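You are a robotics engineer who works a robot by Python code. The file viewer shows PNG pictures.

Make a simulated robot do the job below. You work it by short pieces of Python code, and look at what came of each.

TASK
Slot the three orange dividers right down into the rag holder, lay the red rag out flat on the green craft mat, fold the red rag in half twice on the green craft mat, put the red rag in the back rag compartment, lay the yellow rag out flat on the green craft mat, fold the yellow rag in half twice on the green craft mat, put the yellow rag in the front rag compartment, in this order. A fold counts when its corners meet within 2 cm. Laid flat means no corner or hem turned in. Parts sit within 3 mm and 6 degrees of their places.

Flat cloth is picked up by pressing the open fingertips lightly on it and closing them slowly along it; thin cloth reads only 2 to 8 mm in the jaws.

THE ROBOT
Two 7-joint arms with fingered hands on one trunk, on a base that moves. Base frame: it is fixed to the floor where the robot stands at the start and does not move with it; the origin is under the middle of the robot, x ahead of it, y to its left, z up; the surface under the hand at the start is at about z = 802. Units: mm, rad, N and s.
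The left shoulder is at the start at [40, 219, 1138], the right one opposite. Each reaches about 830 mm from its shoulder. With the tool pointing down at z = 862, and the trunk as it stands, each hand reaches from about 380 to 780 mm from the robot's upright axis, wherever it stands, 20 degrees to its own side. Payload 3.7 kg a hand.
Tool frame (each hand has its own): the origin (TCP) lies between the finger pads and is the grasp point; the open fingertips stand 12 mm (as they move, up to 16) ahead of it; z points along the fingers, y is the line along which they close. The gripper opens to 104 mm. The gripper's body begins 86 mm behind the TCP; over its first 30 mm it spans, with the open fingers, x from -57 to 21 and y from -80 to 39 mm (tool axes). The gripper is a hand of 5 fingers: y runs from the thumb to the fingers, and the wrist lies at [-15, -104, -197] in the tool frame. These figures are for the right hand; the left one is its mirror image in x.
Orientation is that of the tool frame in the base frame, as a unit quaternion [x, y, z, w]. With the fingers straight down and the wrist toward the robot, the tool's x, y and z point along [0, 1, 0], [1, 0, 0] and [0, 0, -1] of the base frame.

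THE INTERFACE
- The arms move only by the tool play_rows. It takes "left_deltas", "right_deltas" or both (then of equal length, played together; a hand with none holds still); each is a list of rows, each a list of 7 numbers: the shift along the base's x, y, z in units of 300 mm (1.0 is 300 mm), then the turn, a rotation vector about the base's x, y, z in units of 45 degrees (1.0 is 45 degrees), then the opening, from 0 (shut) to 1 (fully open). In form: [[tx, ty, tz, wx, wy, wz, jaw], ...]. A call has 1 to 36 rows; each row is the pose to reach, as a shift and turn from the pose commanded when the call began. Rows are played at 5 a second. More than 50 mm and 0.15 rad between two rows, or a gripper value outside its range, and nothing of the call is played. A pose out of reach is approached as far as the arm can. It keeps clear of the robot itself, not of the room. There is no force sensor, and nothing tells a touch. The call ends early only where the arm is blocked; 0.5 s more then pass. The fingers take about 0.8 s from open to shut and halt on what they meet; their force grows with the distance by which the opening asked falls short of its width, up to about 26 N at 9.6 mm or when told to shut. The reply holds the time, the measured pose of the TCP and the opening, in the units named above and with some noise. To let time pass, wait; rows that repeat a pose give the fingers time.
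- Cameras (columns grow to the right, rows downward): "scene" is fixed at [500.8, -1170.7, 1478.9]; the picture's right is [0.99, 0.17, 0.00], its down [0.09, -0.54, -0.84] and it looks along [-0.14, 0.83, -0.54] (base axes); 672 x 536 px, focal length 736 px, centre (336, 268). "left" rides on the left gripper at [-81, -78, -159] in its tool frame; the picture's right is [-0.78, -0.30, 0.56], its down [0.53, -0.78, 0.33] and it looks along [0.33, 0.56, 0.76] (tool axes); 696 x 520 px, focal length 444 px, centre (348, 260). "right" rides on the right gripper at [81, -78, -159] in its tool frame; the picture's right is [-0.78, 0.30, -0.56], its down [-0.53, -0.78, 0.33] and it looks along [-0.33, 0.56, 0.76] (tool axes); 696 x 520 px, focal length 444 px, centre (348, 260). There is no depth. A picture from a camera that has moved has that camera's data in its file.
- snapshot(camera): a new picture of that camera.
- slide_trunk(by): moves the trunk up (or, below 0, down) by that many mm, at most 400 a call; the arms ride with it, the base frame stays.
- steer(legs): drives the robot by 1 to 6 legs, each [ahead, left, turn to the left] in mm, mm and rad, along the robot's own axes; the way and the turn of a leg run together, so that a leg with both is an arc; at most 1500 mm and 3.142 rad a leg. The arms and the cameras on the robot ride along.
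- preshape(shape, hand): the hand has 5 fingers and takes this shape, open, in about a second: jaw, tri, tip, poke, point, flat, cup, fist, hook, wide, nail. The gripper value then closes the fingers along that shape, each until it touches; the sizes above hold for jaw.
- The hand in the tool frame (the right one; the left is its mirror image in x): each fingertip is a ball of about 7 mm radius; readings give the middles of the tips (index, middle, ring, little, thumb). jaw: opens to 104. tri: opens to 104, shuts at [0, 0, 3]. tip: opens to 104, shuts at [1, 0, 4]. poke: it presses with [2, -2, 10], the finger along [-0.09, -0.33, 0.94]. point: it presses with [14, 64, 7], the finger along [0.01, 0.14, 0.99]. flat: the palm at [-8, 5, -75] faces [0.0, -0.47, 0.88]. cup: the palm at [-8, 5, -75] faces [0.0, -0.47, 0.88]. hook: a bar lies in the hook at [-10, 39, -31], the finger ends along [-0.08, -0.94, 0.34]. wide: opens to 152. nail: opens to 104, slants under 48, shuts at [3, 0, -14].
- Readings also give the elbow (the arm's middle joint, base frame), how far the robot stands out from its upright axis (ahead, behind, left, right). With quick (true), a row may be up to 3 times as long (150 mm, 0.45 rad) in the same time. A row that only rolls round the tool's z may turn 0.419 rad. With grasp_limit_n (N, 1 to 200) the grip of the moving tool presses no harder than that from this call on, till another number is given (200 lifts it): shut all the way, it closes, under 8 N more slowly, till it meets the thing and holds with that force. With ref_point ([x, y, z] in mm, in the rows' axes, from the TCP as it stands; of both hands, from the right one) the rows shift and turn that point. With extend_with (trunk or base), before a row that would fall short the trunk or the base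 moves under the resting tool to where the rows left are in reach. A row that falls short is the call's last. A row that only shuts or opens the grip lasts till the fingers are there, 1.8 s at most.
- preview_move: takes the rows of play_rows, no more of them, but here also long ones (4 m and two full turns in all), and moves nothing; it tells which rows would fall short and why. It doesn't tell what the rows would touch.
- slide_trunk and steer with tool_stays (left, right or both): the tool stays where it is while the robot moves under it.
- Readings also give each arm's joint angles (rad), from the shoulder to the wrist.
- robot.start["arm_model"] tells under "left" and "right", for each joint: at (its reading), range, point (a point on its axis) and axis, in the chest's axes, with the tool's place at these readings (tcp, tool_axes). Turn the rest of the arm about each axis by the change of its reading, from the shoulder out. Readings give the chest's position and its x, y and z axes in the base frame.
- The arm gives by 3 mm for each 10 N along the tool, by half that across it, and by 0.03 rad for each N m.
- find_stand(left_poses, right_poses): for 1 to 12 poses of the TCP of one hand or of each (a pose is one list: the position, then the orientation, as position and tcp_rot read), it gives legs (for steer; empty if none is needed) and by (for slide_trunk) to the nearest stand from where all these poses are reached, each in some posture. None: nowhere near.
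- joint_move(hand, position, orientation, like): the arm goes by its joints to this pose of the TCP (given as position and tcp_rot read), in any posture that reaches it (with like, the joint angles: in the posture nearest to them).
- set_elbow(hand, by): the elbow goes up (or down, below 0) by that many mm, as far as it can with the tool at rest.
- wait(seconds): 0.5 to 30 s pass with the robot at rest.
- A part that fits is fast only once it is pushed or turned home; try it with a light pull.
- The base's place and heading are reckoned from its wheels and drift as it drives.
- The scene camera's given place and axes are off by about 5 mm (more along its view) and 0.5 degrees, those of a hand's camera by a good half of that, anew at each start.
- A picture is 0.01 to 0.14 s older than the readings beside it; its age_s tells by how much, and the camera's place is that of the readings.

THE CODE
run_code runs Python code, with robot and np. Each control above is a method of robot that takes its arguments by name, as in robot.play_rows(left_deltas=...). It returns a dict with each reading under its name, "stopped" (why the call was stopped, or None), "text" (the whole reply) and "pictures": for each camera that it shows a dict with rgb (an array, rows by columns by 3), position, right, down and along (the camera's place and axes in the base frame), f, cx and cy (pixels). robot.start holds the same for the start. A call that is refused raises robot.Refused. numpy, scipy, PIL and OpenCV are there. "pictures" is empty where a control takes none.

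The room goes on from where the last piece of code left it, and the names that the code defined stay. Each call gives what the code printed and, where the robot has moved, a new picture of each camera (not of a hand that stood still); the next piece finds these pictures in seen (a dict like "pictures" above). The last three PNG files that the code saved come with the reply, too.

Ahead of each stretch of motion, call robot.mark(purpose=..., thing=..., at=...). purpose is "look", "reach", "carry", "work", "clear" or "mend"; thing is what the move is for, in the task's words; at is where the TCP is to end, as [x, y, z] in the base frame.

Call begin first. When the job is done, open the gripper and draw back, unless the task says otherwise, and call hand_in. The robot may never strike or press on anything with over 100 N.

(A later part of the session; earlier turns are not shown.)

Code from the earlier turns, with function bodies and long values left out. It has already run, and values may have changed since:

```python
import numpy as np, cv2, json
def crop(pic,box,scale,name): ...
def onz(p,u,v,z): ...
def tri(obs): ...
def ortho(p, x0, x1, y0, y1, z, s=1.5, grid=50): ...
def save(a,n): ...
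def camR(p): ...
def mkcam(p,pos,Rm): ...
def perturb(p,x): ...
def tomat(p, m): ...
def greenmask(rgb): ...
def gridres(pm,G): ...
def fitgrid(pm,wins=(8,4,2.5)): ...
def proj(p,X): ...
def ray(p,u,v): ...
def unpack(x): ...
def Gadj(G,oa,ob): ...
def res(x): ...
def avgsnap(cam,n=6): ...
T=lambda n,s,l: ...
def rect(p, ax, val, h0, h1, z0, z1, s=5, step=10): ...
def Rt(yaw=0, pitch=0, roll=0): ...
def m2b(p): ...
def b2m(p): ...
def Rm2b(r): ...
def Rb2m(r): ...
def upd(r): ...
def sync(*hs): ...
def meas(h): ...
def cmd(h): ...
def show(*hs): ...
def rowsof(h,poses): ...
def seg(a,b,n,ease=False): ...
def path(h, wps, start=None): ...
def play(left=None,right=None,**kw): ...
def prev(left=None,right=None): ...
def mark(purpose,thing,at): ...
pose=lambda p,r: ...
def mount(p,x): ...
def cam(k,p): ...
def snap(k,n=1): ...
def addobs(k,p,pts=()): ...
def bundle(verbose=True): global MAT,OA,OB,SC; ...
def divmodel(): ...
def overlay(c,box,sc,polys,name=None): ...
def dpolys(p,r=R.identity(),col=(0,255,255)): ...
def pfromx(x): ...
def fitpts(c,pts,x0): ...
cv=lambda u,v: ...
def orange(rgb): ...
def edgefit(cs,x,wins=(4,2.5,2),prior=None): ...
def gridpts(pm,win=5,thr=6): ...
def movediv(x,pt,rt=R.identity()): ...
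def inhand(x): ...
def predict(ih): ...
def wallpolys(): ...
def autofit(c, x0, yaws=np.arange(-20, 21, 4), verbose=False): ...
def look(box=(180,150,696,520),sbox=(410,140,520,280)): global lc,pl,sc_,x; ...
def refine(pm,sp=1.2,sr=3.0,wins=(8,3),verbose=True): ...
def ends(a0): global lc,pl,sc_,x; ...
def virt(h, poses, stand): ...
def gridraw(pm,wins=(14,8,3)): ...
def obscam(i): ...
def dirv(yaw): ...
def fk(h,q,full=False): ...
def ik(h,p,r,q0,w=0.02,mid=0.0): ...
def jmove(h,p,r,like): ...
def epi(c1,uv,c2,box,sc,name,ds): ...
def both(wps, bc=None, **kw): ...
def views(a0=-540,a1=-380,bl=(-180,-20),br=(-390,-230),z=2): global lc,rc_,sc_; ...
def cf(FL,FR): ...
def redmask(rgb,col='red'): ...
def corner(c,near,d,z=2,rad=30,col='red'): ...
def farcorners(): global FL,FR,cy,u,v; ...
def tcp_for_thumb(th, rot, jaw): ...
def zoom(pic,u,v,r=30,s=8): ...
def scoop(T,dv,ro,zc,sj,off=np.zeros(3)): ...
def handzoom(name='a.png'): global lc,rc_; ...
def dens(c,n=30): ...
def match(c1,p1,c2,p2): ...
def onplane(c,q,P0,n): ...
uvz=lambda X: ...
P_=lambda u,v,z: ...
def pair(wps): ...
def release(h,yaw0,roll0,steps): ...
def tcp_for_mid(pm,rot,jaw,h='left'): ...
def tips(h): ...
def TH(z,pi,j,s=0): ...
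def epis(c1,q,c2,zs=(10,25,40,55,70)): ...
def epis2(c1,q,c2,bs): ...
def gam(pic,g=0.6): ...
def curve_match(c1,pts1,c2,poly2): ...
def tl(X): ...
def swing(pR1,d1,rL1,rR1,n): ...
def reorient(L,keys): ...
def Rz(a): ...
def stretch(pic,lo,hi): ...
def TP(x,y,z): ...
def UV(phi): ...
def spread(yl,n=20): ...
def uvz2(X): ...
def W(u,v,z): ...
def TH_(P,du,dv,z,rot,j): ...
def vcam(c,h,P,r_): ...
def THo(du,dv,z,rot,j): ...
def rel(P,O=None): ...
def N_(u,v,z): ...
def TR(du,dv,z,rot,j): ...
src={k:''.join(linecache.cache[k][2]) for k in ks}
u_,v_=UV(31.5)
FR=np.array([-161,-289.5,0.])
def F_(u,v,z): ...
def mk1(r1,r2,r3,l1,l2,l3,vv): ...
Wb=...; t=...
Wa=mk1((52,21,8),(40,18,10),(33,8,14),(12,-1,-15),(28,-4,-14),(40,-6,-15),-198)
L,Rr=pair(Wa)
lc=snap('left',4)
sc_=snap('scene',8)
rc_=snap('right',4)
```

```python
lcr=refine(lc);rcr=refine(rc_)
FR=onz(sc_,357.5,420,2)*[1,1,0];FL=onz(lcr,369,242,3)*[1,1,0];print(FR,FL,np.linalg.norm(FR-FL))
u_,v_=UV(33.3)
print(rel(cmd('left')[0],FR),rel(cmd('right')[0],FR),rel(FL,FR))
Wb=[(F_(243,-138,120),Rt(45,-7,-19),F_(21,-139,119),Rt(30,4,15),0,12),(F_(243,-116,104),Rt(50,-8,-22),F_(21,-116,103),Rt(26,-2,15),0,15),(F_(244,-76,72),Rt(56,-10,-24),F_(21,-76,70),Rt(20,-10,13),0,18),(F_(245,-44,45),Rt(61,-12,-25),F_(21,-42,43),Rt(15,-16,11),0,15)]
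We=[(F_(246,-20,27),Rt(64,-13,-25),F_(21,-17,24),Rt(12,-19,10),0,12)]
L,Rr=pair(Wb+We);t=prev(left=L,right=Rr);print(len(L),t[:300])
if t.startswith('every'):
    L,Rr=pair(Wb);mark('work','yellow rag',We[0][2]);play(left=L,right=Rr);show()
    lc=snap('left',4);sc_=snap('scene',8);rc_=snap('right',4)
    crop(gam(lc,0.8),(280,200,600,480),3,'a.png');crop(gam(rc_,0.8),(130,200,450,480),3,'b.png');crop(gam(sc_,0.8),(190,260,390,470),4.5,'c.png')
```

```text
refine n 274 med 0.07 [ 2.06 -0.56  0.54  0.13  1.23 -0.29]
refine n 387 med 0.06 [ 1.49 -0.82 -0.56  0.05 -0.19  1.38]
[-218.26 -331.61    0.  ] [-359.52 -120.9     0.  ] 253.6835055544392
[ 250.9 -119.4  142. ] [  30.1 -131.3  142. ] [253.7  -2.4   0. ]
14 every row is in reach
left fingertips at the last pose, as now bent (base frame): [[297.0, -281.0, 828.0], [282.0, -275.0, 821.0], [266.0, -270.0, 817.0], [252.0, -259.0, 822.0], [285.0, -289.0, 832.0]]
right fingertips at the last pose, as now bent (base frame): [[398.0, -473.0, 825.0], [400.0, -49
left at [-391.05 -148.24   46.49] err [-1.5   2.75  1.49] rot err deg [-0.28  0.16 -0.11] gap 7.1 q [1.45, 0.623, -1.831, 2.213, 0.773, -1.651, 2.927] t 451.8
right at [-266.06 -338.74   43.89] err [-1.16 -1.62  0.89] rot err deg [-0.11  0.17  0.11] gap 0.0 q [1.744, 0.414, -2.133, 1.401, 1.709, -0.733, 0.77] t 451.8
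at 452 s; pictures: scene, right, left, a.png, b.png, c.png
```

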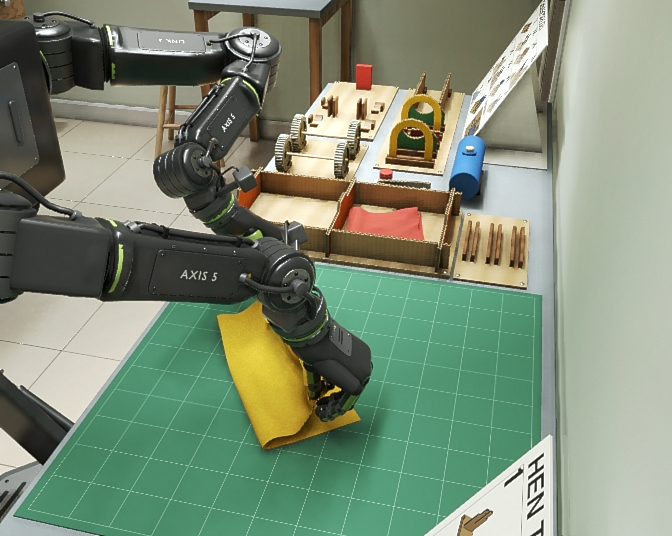

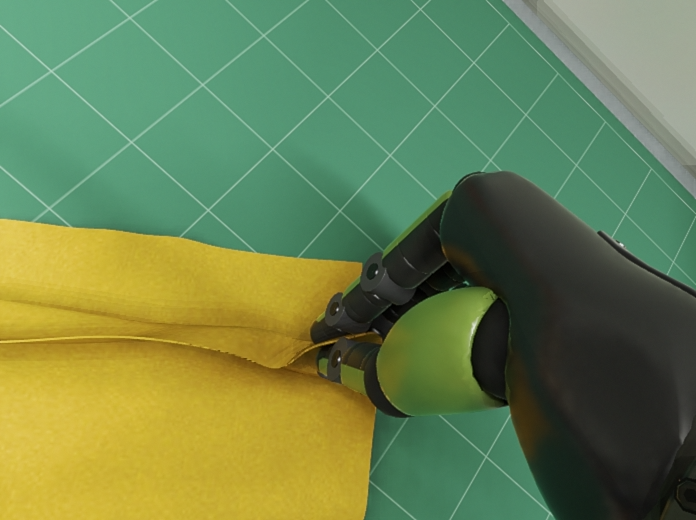

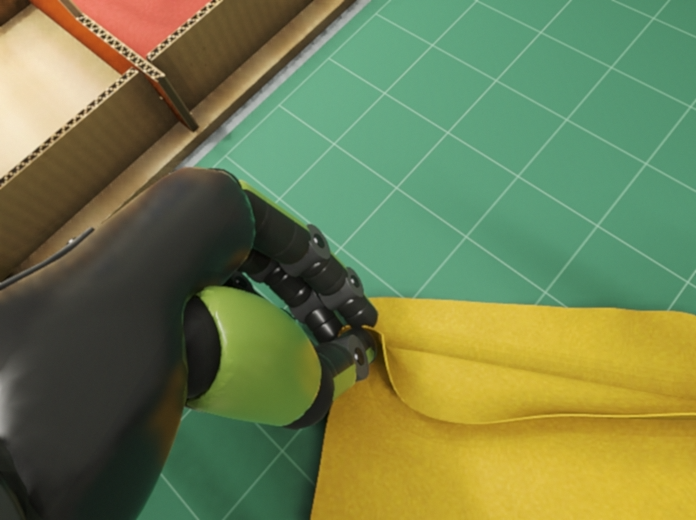

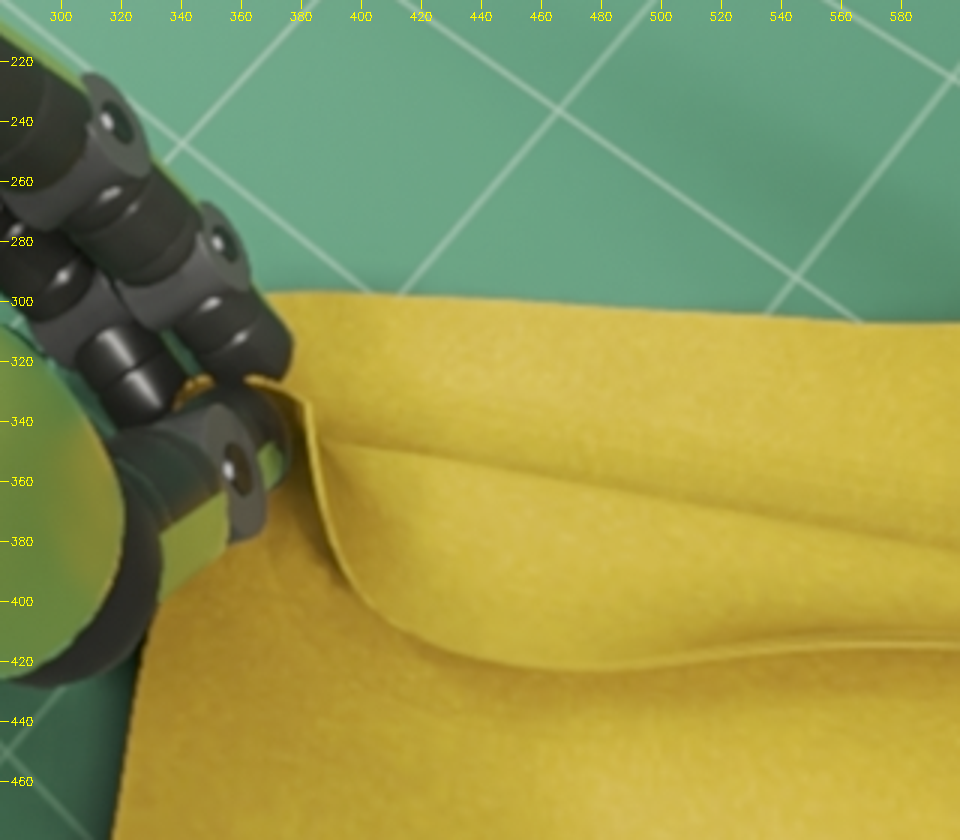

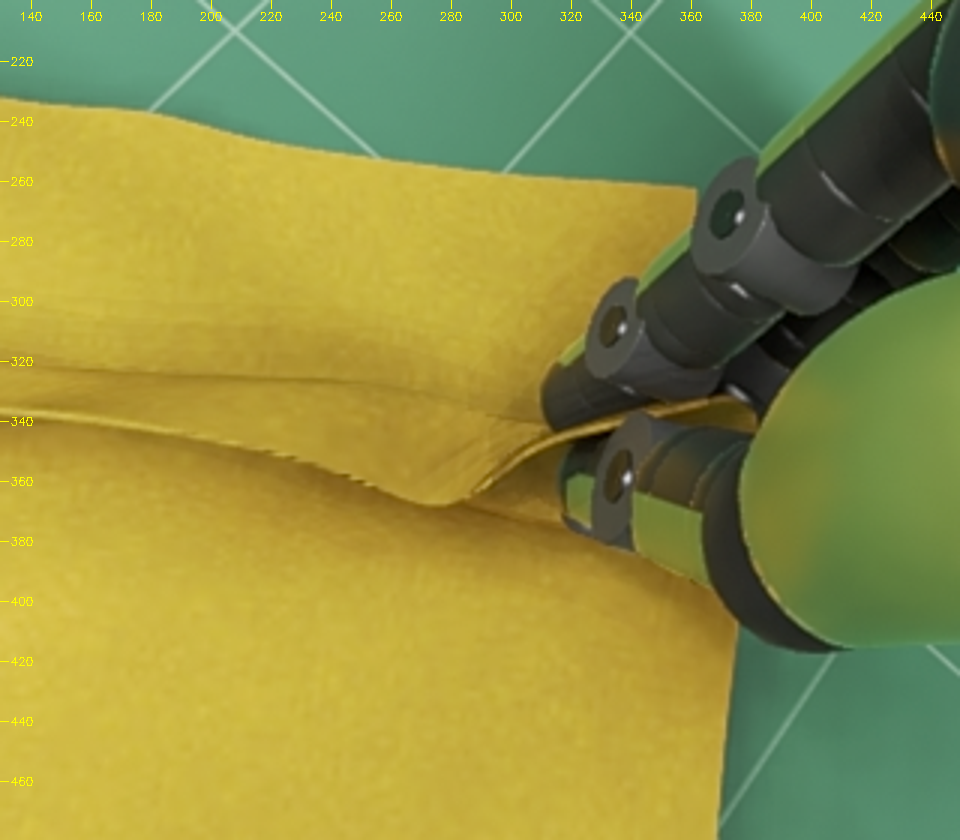

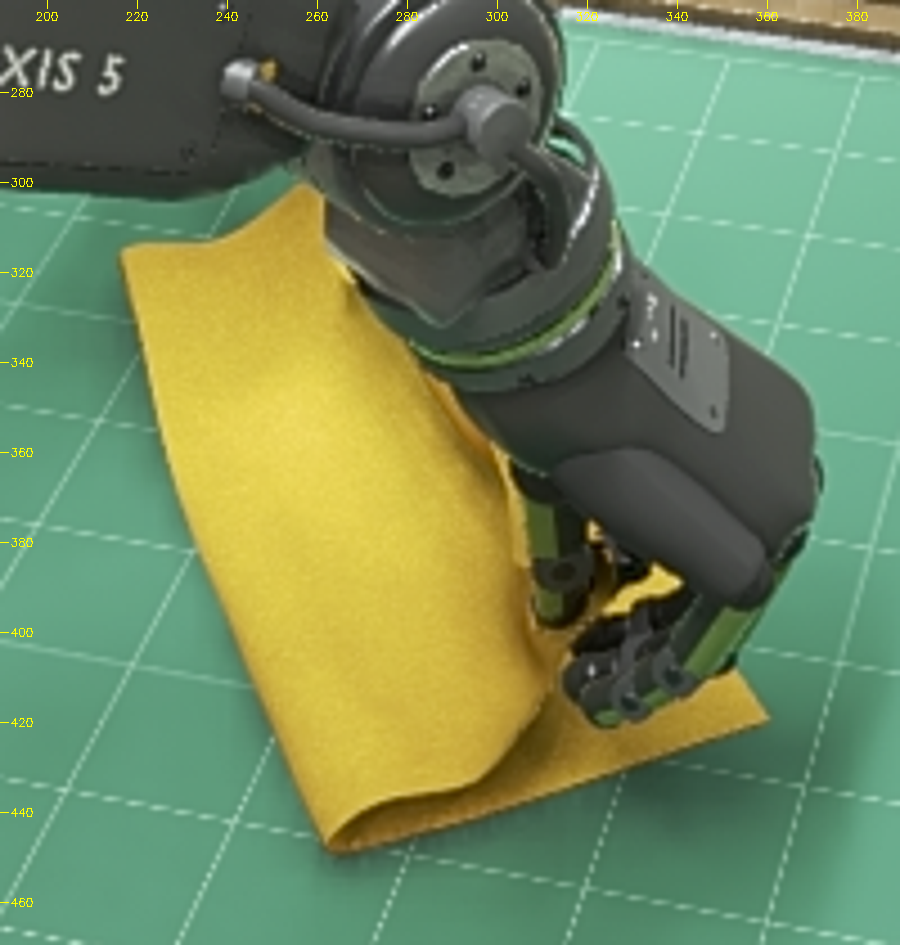

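```python
lcr=refine(lc);rcr=refine(rc_)
print(rel(onz(rcr,362,262,2),FR),rel(onz(sc_,360,419,2),FR),'fold',rel(onz(sc_,263,449,4),FR),rel(onz(sc_,217,316,8),FR),'farhem',rel([onz(lcr,*q,4) for q in ((372,297),(450,299),(600,307))],FR))
for lo in ((64,-22,-30),(62,-20,-28),(60,-18,-26)):
    We=[(F_(245,-30,35),Rt(lo[0]-1,lo[1]+4,lo[2]+2),F_(20,-28,33),Rt(13,-19,11),0,10),(F_(245,-19,29),Rt(*lo),F_(19,-17,24),Rt(12,-22,10),0,10)]
    L,Rr=pair(We);t=prev(left=L,right=Rr);print(lo,len(L),t[:330])
    if t.startswith('every'): break
if t.startswith('every'):
    play(left=L,right=Rr);show();print(rel(tips('left'),FR),rel(tips('right'),FR))
    lc=snap('left',4);sc_=snap('scene',8);rc_=snap('right',4)
    crop(gam(lc,0.8),(280,240,600,480),3,'a.png');crop(gam(rc_,0.8),(130,240,450,480),3,'b.png');crop(gam(sc_,0.8),(190,260,390,470),4.5,'c.png')
```

```text
refine n 161 med 0.04 [ 3.24 -0.91  0.32  1.12 -1.12 -2.08]
refine n 189 med 0.04 [ 0.38 -0.64  1.17 -0.14  0.29 -0.43]
[0.8 4.5 2. ] [0.6 3.7 2. ] fold [  -9.4 -127.     4. ] [ 268.9 -123.7    8. ] farhem [[245.  -10.    4. ]
 [204.   -6.2   4. ]
 [130.   -1.6   4. ]]
(64, -22, -30) 4 every row is in reach
left fingertips at the last pose, as now bent (base frame): [[298.0, -281.0, 829.0], [284.0, -277.0, 821.0], [267.0, -273.0, 817.0], [252.0, -262.0, 820.0], [286.0, -289.0, 834.0]]
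right fingertips at the last pose, as now bent (base frame): [[399.0, -475.0, 825.0], [400.0, -494.0, 820.0], [401.0, -511.0, 8
left at [-370.11 -135.76   29.59] err [-1.46  1.51  0.59] rot err deg [ 0.01  0.29 -0.37] gap 7.1 q [1.281, 0.775, -1.677, 2.171, 0.7, -1.484, 2.878] t 456.6
right at [-243.53 -326.05   25.89] err [-0.63 -0.98  1.89] rot err deg [0.18 0.12 0.36] gap 0.0 q [1.642, 0.281, -2.072, 1.119, 1.843, -0.873, 0.632] t 456.6
[[245.4  -9.8  26.9]
 [257.  -18.9  18.4]
 [267.6 -31.2  14.7]
 [285.2 -38.2  17.2]
 [246.3 -22.3  30.8]] [[ 26.4 -15.2  23. ]
 [ 10.4 -22.7  18.2]
 [ -6.3 -31.   20.7]
 [-24.  -31.7  29.7]
 [ 20.9 -26.   24.8]]
at 457 s; pictures: scene, right, left, a.png, b.png, c.png
```

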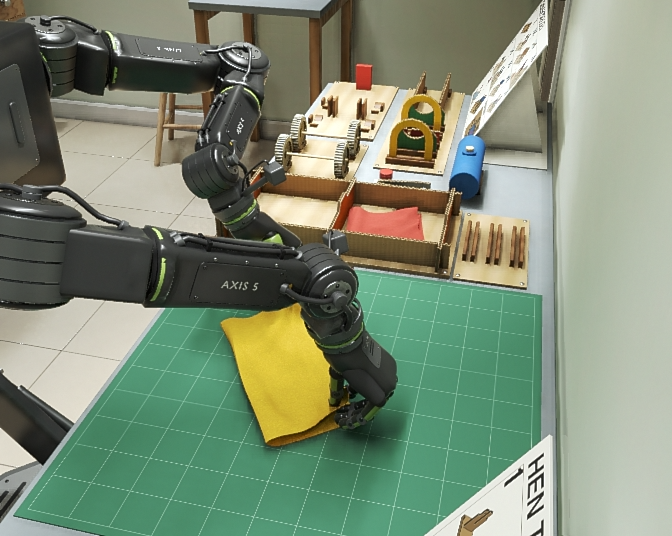

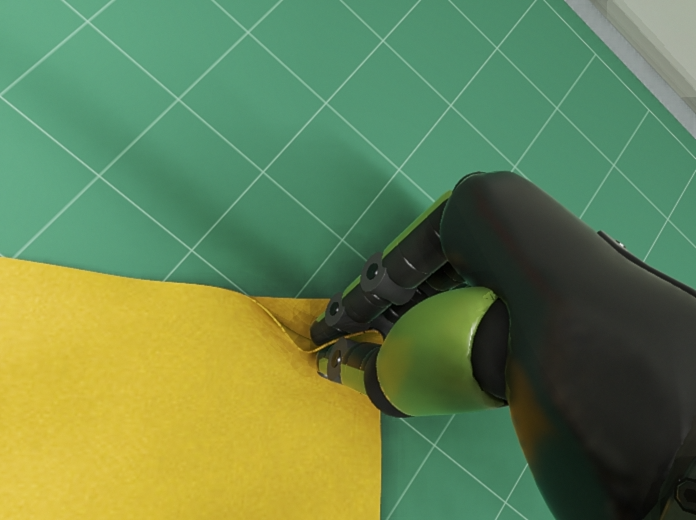

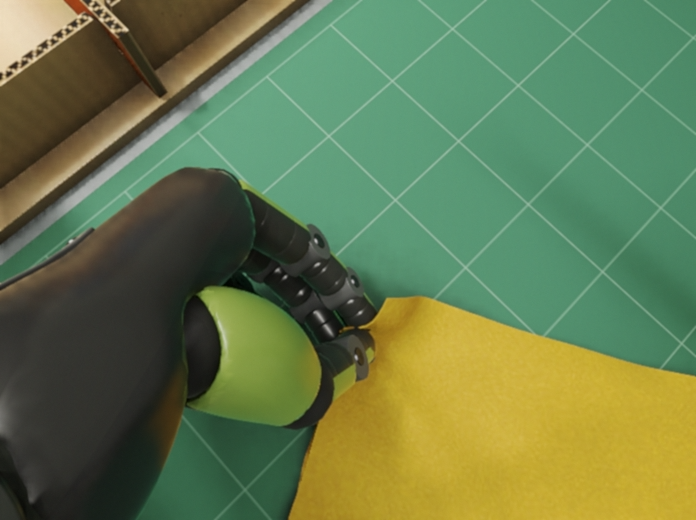

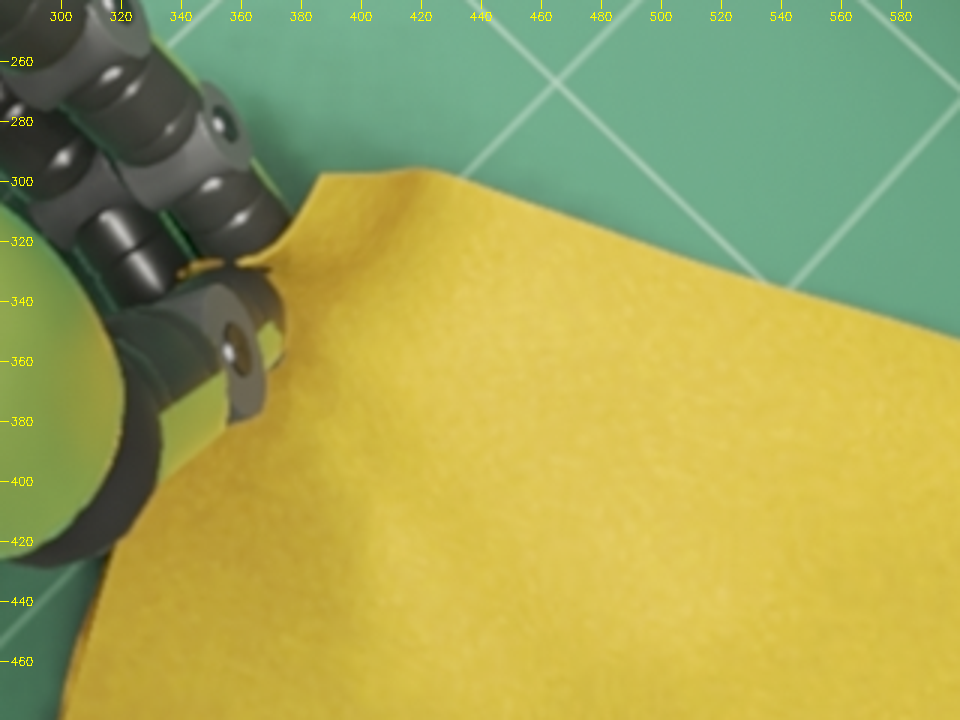

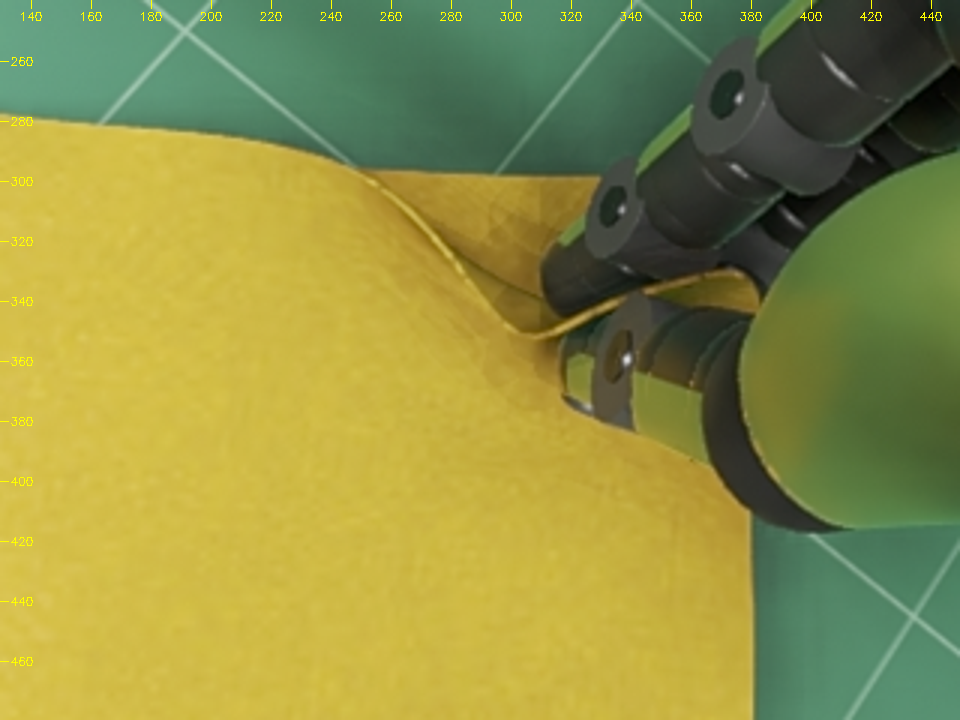

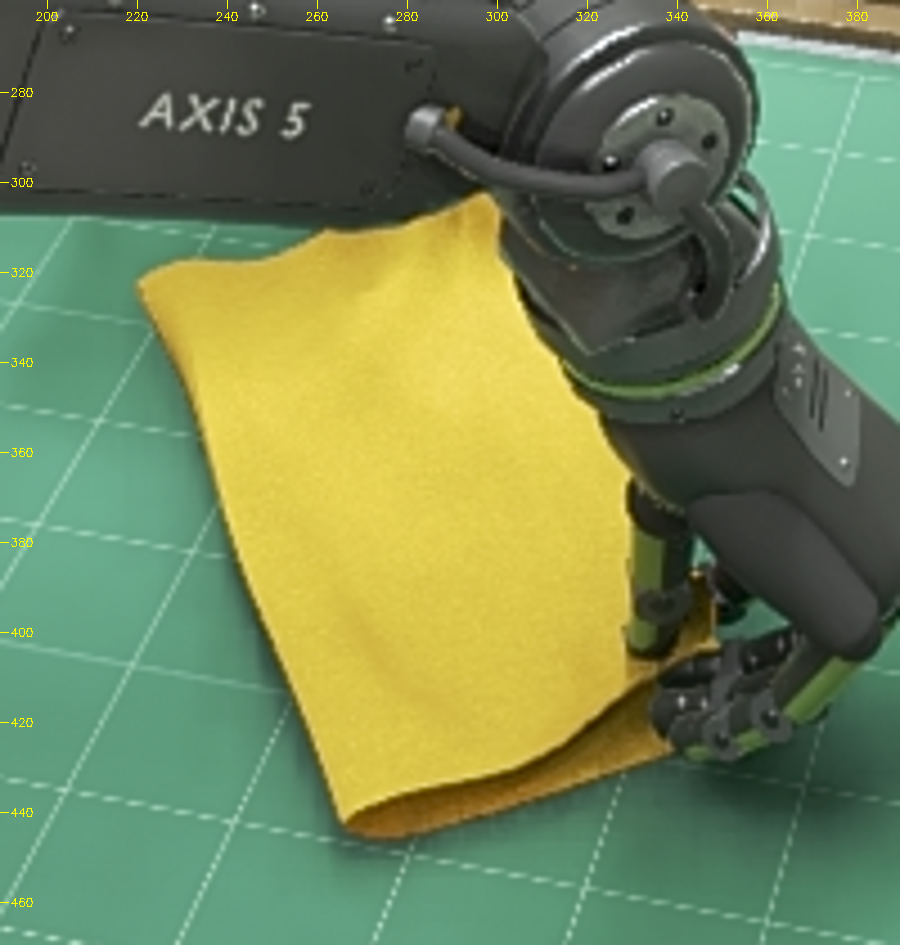

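```python
show()
print(sorted(src.keys())[-10:] if 'src' in globals() else None)
```

```text
left at [-370.11 -135.76   29.59] err [-1.46  1.51  0.59] rot err deg [ 0.01  0.29 -0.37] gap 7.1 q [1.281, 0.775, -1.677, 2.171, 0.7, -1.484, 2.878] t 456.6
right at [-243.53 -326.05   25.89] err [-0.63 -0.98  1.89] rot err deg [0.18 0.12 0.36] gap 0.0 q [1.642, 0.281, -2.072, 1.119, 1.843, -0.873, 0.632] t 456.6
['code90', 'code91', 'code92', 'code93', 'code94', 'code95', 'code96', 'code97', 'code98', 'code99']
at 457 s; pictures: none, as the robot has not moved
```

```python
ks=sorted(src.keys(),key=lambda s:int(s[4:]) if s[4:].isdigit() else -1)
lc=snap('left',3); rc_=snap('right',3); sc_=snap('scene',3)
save(lc['rgb'],'a.png'); save(rc_['rgb'],'b.png'); crop(sc_,(150,150,500,400),3,'c.png')
```

```text
at 460 s; pictures: a.png, b.png, c.png
```

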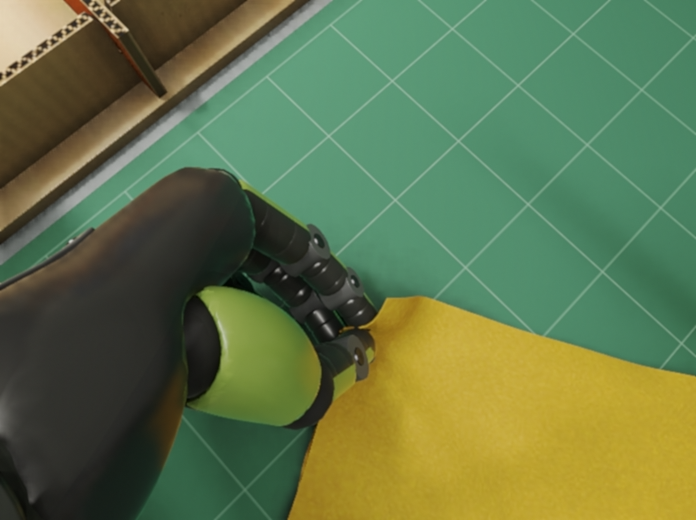

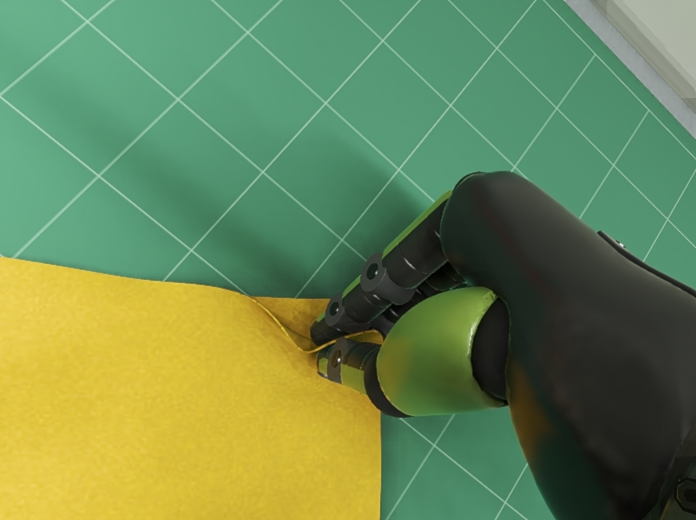

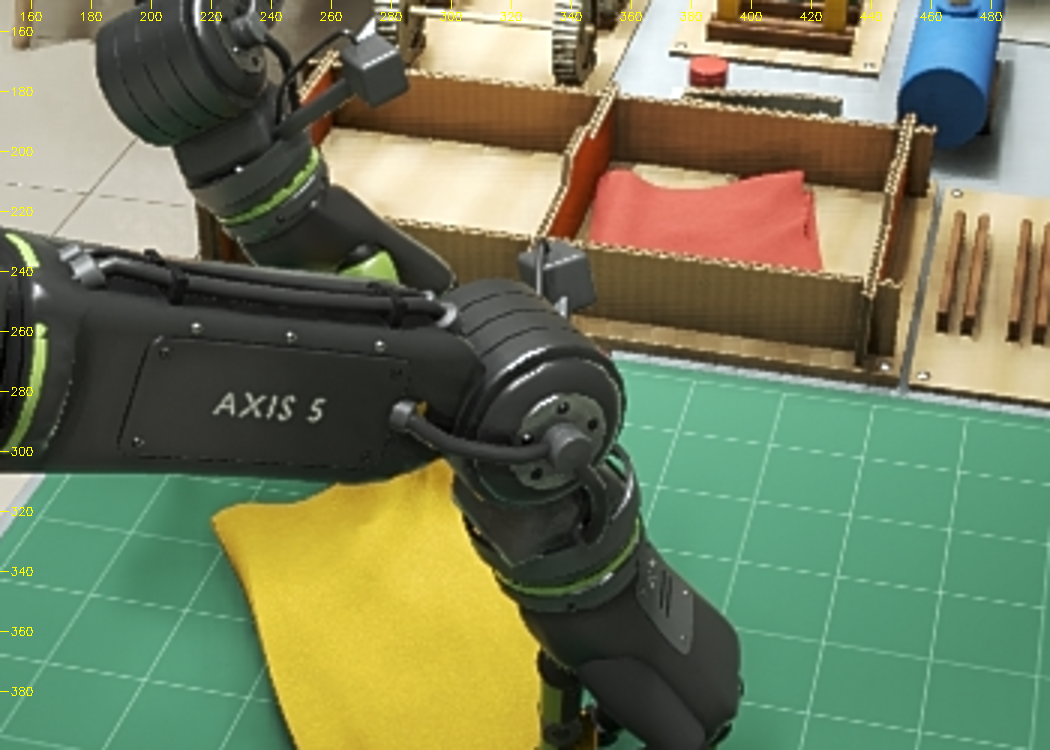

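```python
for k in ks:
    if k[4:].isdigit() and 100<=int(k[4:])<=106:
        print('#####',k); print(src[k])
crop(lc,(290,250,450,420),6,'a.png'); crop(rc_,(230,260,420,420),6,'b.png')
print(tips('left'),tips('right'))
print([rel(p,FR) for p in tips('left')]); print([rel(p,FR) for p in tips('right')])
```

```text
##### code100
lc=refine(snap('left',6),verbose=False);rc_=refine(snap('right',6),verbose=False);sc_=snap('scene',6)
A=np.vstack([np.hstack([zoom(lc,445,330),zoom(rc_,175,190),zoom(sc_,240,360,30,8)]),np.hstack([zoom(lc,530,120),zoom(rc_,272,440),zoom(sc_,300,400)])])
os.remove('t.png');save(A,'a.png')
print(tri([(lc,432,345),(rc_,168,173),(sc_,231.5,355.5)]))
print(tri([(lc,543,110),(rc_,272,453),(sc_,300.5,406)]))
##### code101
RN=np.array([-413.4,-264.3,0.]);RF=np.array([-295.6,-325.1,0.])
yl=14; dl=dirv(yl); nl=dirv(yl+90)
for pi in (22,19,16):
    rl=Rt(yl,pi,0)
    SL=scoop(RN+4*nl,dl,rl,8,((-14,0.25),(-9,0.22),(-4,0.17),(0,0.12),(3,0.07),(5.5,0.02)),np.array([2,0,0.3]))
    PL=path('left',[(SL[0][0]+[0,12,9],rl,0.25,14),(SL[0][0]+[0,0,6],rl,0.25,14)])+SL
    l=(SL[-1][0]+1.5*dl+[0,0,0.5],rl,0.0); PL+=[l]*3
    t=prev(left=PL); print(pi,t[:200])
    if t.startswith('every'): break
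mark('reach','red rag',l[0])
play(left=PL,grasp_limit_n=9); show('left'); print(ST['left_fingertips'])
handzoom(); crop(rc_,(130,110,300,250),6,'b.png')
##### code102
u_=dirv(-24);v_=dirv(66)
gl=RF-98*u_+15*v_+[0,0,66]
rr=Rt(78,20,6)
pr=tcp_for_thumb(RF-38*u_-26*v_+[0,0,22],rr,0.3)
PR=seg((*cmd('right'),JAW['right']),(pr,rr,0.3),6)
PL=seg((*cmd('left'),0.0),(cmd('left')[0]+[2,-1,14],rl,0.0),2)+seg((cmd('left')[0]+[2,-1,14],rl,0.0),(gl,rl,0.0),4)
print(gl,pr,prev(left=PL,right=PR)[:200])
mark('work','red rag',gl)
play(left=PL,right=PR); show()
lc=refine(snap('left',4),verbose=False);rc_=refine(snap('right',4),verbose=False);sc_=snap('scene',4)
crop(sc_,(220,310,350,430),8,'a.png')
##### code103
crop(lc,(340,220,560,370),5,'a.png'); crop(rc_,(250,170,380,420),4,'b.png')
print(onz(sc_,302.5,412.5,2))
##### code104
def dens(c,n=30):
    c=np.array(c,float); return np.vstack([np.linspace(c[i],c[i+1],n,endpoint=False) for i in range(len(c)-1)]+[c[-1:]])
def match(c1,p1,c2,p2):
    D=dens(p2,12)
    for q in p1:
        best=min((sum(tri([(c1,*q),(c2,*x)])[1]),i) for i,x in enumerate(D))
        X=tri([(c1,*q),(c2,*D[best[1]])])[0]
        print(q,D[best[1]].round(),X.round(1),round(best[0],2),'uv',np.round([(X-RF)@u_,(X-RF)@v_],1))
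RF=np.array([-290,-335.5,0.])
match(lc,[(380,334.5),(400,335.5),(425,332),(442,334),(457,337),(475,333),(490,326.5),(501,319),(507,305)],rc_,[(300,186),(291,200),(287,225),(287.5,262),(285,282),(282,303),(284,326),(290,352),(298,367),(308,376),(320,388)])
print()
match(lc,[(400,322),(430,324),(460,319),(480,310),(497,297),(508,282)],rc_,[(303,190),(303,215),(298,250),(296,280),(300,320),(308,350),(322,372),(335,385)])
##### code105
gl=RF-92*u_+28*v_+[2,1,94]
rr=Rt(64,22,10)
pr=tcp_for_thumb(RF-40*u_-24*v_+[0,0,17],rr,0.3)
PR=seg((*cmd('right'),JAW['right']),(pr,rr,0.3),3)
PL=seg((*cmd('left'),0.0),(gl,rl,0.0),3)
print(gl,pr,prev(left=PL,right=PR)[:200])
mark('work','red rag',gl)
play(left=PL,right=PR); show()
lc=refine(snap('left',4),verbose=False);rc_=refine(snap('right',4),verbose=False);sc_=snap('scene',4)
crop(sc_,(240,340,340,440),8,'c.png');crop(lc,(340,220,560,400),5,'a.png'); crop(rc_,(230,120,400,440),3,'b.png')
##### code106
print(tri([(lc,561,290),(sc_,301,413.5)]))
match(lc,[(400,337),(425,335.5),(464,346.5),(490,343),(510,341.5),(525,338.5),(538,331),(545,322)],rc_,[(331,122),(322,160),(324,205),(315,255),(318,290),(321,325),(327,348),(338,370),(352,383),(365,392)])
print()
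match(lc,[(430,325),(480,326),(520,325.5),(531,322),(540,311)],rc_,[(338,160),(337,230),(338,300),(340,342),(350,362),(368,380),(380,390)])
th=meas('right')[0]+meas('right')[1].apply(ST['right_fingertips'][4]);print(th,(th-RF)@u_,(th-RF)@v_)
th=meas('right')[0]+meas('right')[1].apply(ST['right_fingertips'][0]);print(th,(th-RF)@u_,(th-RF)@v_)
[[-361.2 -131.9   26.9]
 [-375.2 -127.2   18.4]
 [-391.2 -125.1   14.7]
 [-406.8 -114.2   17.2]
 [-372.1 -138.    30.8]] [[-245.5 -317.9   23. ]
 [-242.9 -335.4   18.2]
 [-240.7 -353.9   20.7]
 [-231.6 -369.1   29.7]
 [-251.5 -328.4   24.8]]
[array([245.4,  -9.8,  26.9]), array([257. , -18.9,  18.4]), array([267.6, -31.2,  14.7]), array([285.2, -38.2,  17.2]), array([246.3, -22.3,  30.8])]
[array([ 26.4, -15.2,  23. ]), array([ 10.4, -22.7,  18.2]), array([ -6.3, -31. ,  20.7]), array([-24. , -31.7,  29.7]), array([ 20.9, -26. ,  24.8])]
at 460 s; pictures: a.png, b.png
```

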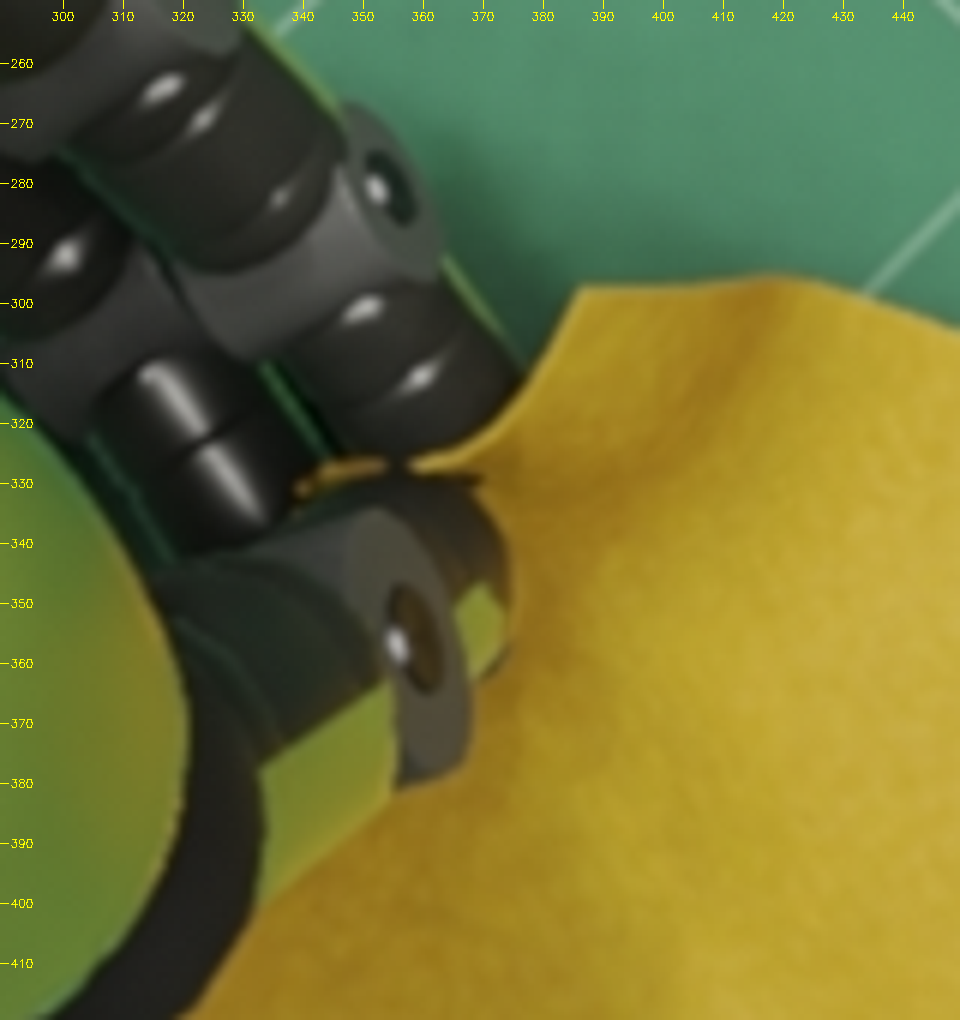

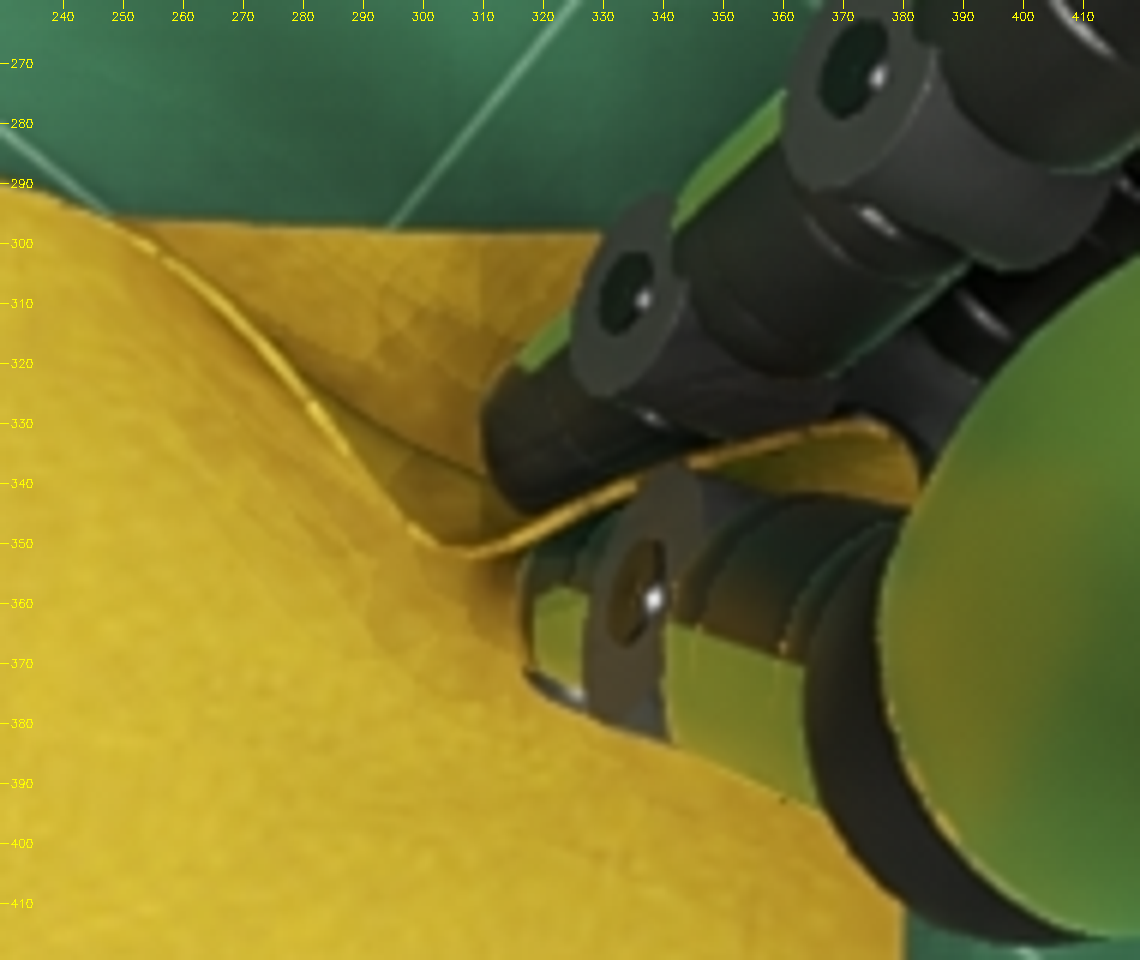

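```python
def tipsat(h,p,rot,j):
    o=np.array([[6,59,3],[-11,59,4],[-28,60,0],[-43,57,-19],[0,-60,2]],float); s=np.array([[6,7,4],[-11,7,4],[-27,8,0],[-42,10,-12],[0,-8,3]],float)
    t=s+(o-s)*j
    if h=='left': t[:,0]*=-1
    return p+rot.apply(t)
PR=release('right',0,0,[(0,0,22.5,12,-15,10,.08),(2,0,20.5,12,-7,9,.18),(6,-1,18.5,12,1,8,.27),(11,-3,17,12,7,8,.33),(16,-5,16.5,12,11,8,.35),(20,-6,17.5,12,12,8,.35),(21,-6,33,12,12,8,.35),(16,-6,60,12,10,8,.35)])
PL=release('left',0,0,[(0,0,28,64,-16,-28,.09),(1,0,25,64,-9,-25,.18),(4,0,22.5,64,-2,-22,.27),(8,1,20,64,4,-19,.33),(12,2,19,64,8,-16,.35),(15,2,20,64,10,-15,.35),(15,2,35,64,10,-15,.35),(11,2,62,62,10,-14,.35)])
for h,P in (('right',PR),('left',PL)):
    for p,r_,j in P: print(h,tipsat(h,p,r_,j)[:,2].round(0), rel(tipsat(h,p,r_,j)[0],FR), rel(tipsat(h,p,r_,j)[4],FR))
print(prev(left=PL,right=PR)[:400])
```

```text
right [-251.15 -326.37   24.71]
left [-371.14 -145.21   29.99]
right [16. 13. 14. 23. 22.] [20.  -1.5 16.1] [ 22.5 -24.7  22.1]
right [16. 13. 14. 25. 20.] [16.  10.8 16. ] [ 22.5 -22.6  20.2]
right [19. 16. 18. 30. 18.] [11.5 23.7 18.9] [ 21.5 -18.6  18.3]
right [23. 20. 22. 34. 17.] [ 7.3 34.3 22.7] [ 19.4 -13.6  16.8]
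right [26. 23. 25. 37. 16.] [ 4.8 40.7 26. ] [17.4 -8.6 16.4]
right [28. 25. 27. 39. 17.] [ 3.8 44.5 27.9] [16.4 -4.6 17.4]
right [43. 41. 43. 55. 33.] [ 3.8 45.5 43.4] [16.4 -3.6 32.9]
right [69. 66. 68. 80. 60.] [ 3.7 40.8 68.6] [16.4 -8.6 59.9]
left [23. 15. 11. 14. 28.] [246.8  -1.9  22.8] [239.5 -25.4  27.7]
left [21. 14. 10. 16. 25.] [251.7   7.4  21. ] [239.6 -24.4  24.7]
left [22. 15. 13. 20. 22.] [256.5  18.7  22.1] [239.6 -21.4  22.3]
left [24. 18. 17. 26. 20.] [260.6  27.9  24.3] [240.7 -17.4  19.8]
left [27. 22. 21. 31. 19.] [262.4  33.4  26.7] [241.7 -13.4  18.9]
left [29. 25. 25. 34. 20.] [262.3  36.1  29.4] [241.7 -10.4  19.9]
left [44. 40. 40. 49. 35.] [262.3  36.1  44.4] [241.7 -10.4  34.9]
left [71. 67. 67. 77. 62.] [260.7  32.8  71.3] [241.7 -14.4  61.9]
every row is in reach
left fingertips at the last pose, as now bent (base frame): [[316.0, -261.0, 872.0], [303.0, -251.0, 868.0], [287.0, -244.0, 867.0], [273.0, -235.0, 875.0], [305.0, -267.0, 872.0]]
right fingertips at the last pose, as now bent (base frame): [[434.0, -470.0, 868.0], [438.0, -488.0, 864.0], [437.0, -506.0, 866.0], [440.0, -523.0, 877.0], [428.0, -480.0, 865.0]]
at 462 s; pictures: scene
```

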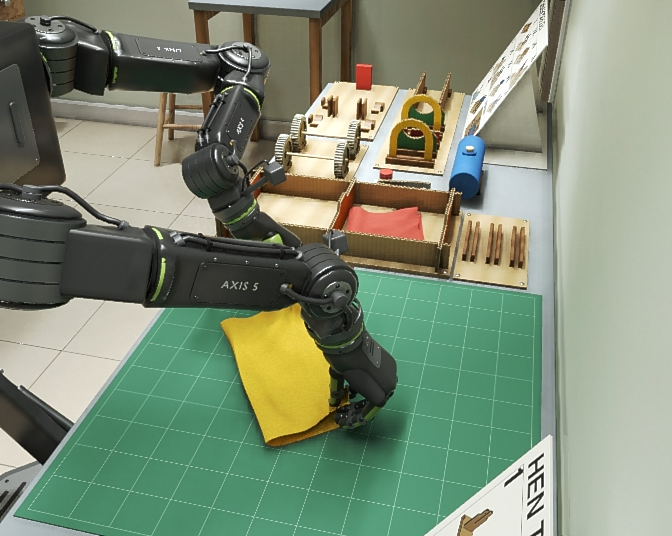

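```python
PL=release('left',0,0,[(0,0,29,64,-16,-27,.09),(1,0,26.5,64,-9,-24,.18),(4,1,23,64,-2,-21,.27),(8,2,20.5,64,4,-18,.33),(12,3,19,64,8,-16,.35),(15,3,20,64,10,-15,.35),(15,3,35,64,10,-15,.35),(9,3,64,60,10,-14,.35)])
mark('clear','yellow rag',PR[-1][0]); play(left=PL,right=PR); show()
lc=refine(snap('left',4),verbose=False);rc_=refine(snap('right',4),verbose=False);sc_=snap('scene',6)
crop(sc_,(205,285,385,460),5,'a.png')
save(np.hstack([ortho(lc,-500,-180,-430,-80,8,2.2,20),ortho(rc_,-500,-180,-430,-80,8,2.2,20)]),'b.png')
```

```text
left [-371.14 -145.21   29.99]
left at [-356.52 -114.81   70.79] err [-3.42  0.68 -0.15] rot err deg [-0.11  0.07  0.11] gap 35.1 q [1.422, 0.48, -1.773, 2.047, 0.726, -2.014, 2.637] t 464.4
right at [-210.91 -318.42   66.69] err [-1.31 -0.75 -0.3 ] rot err deg [-0.03  0.39  0.21] gap 36.5 q [1.679, 0.463, -2.061, 1.552, 0.798, -0.627, 1.461] t 464.4
at 464 s; pictures: scene, right, left, a.png, b.png
```

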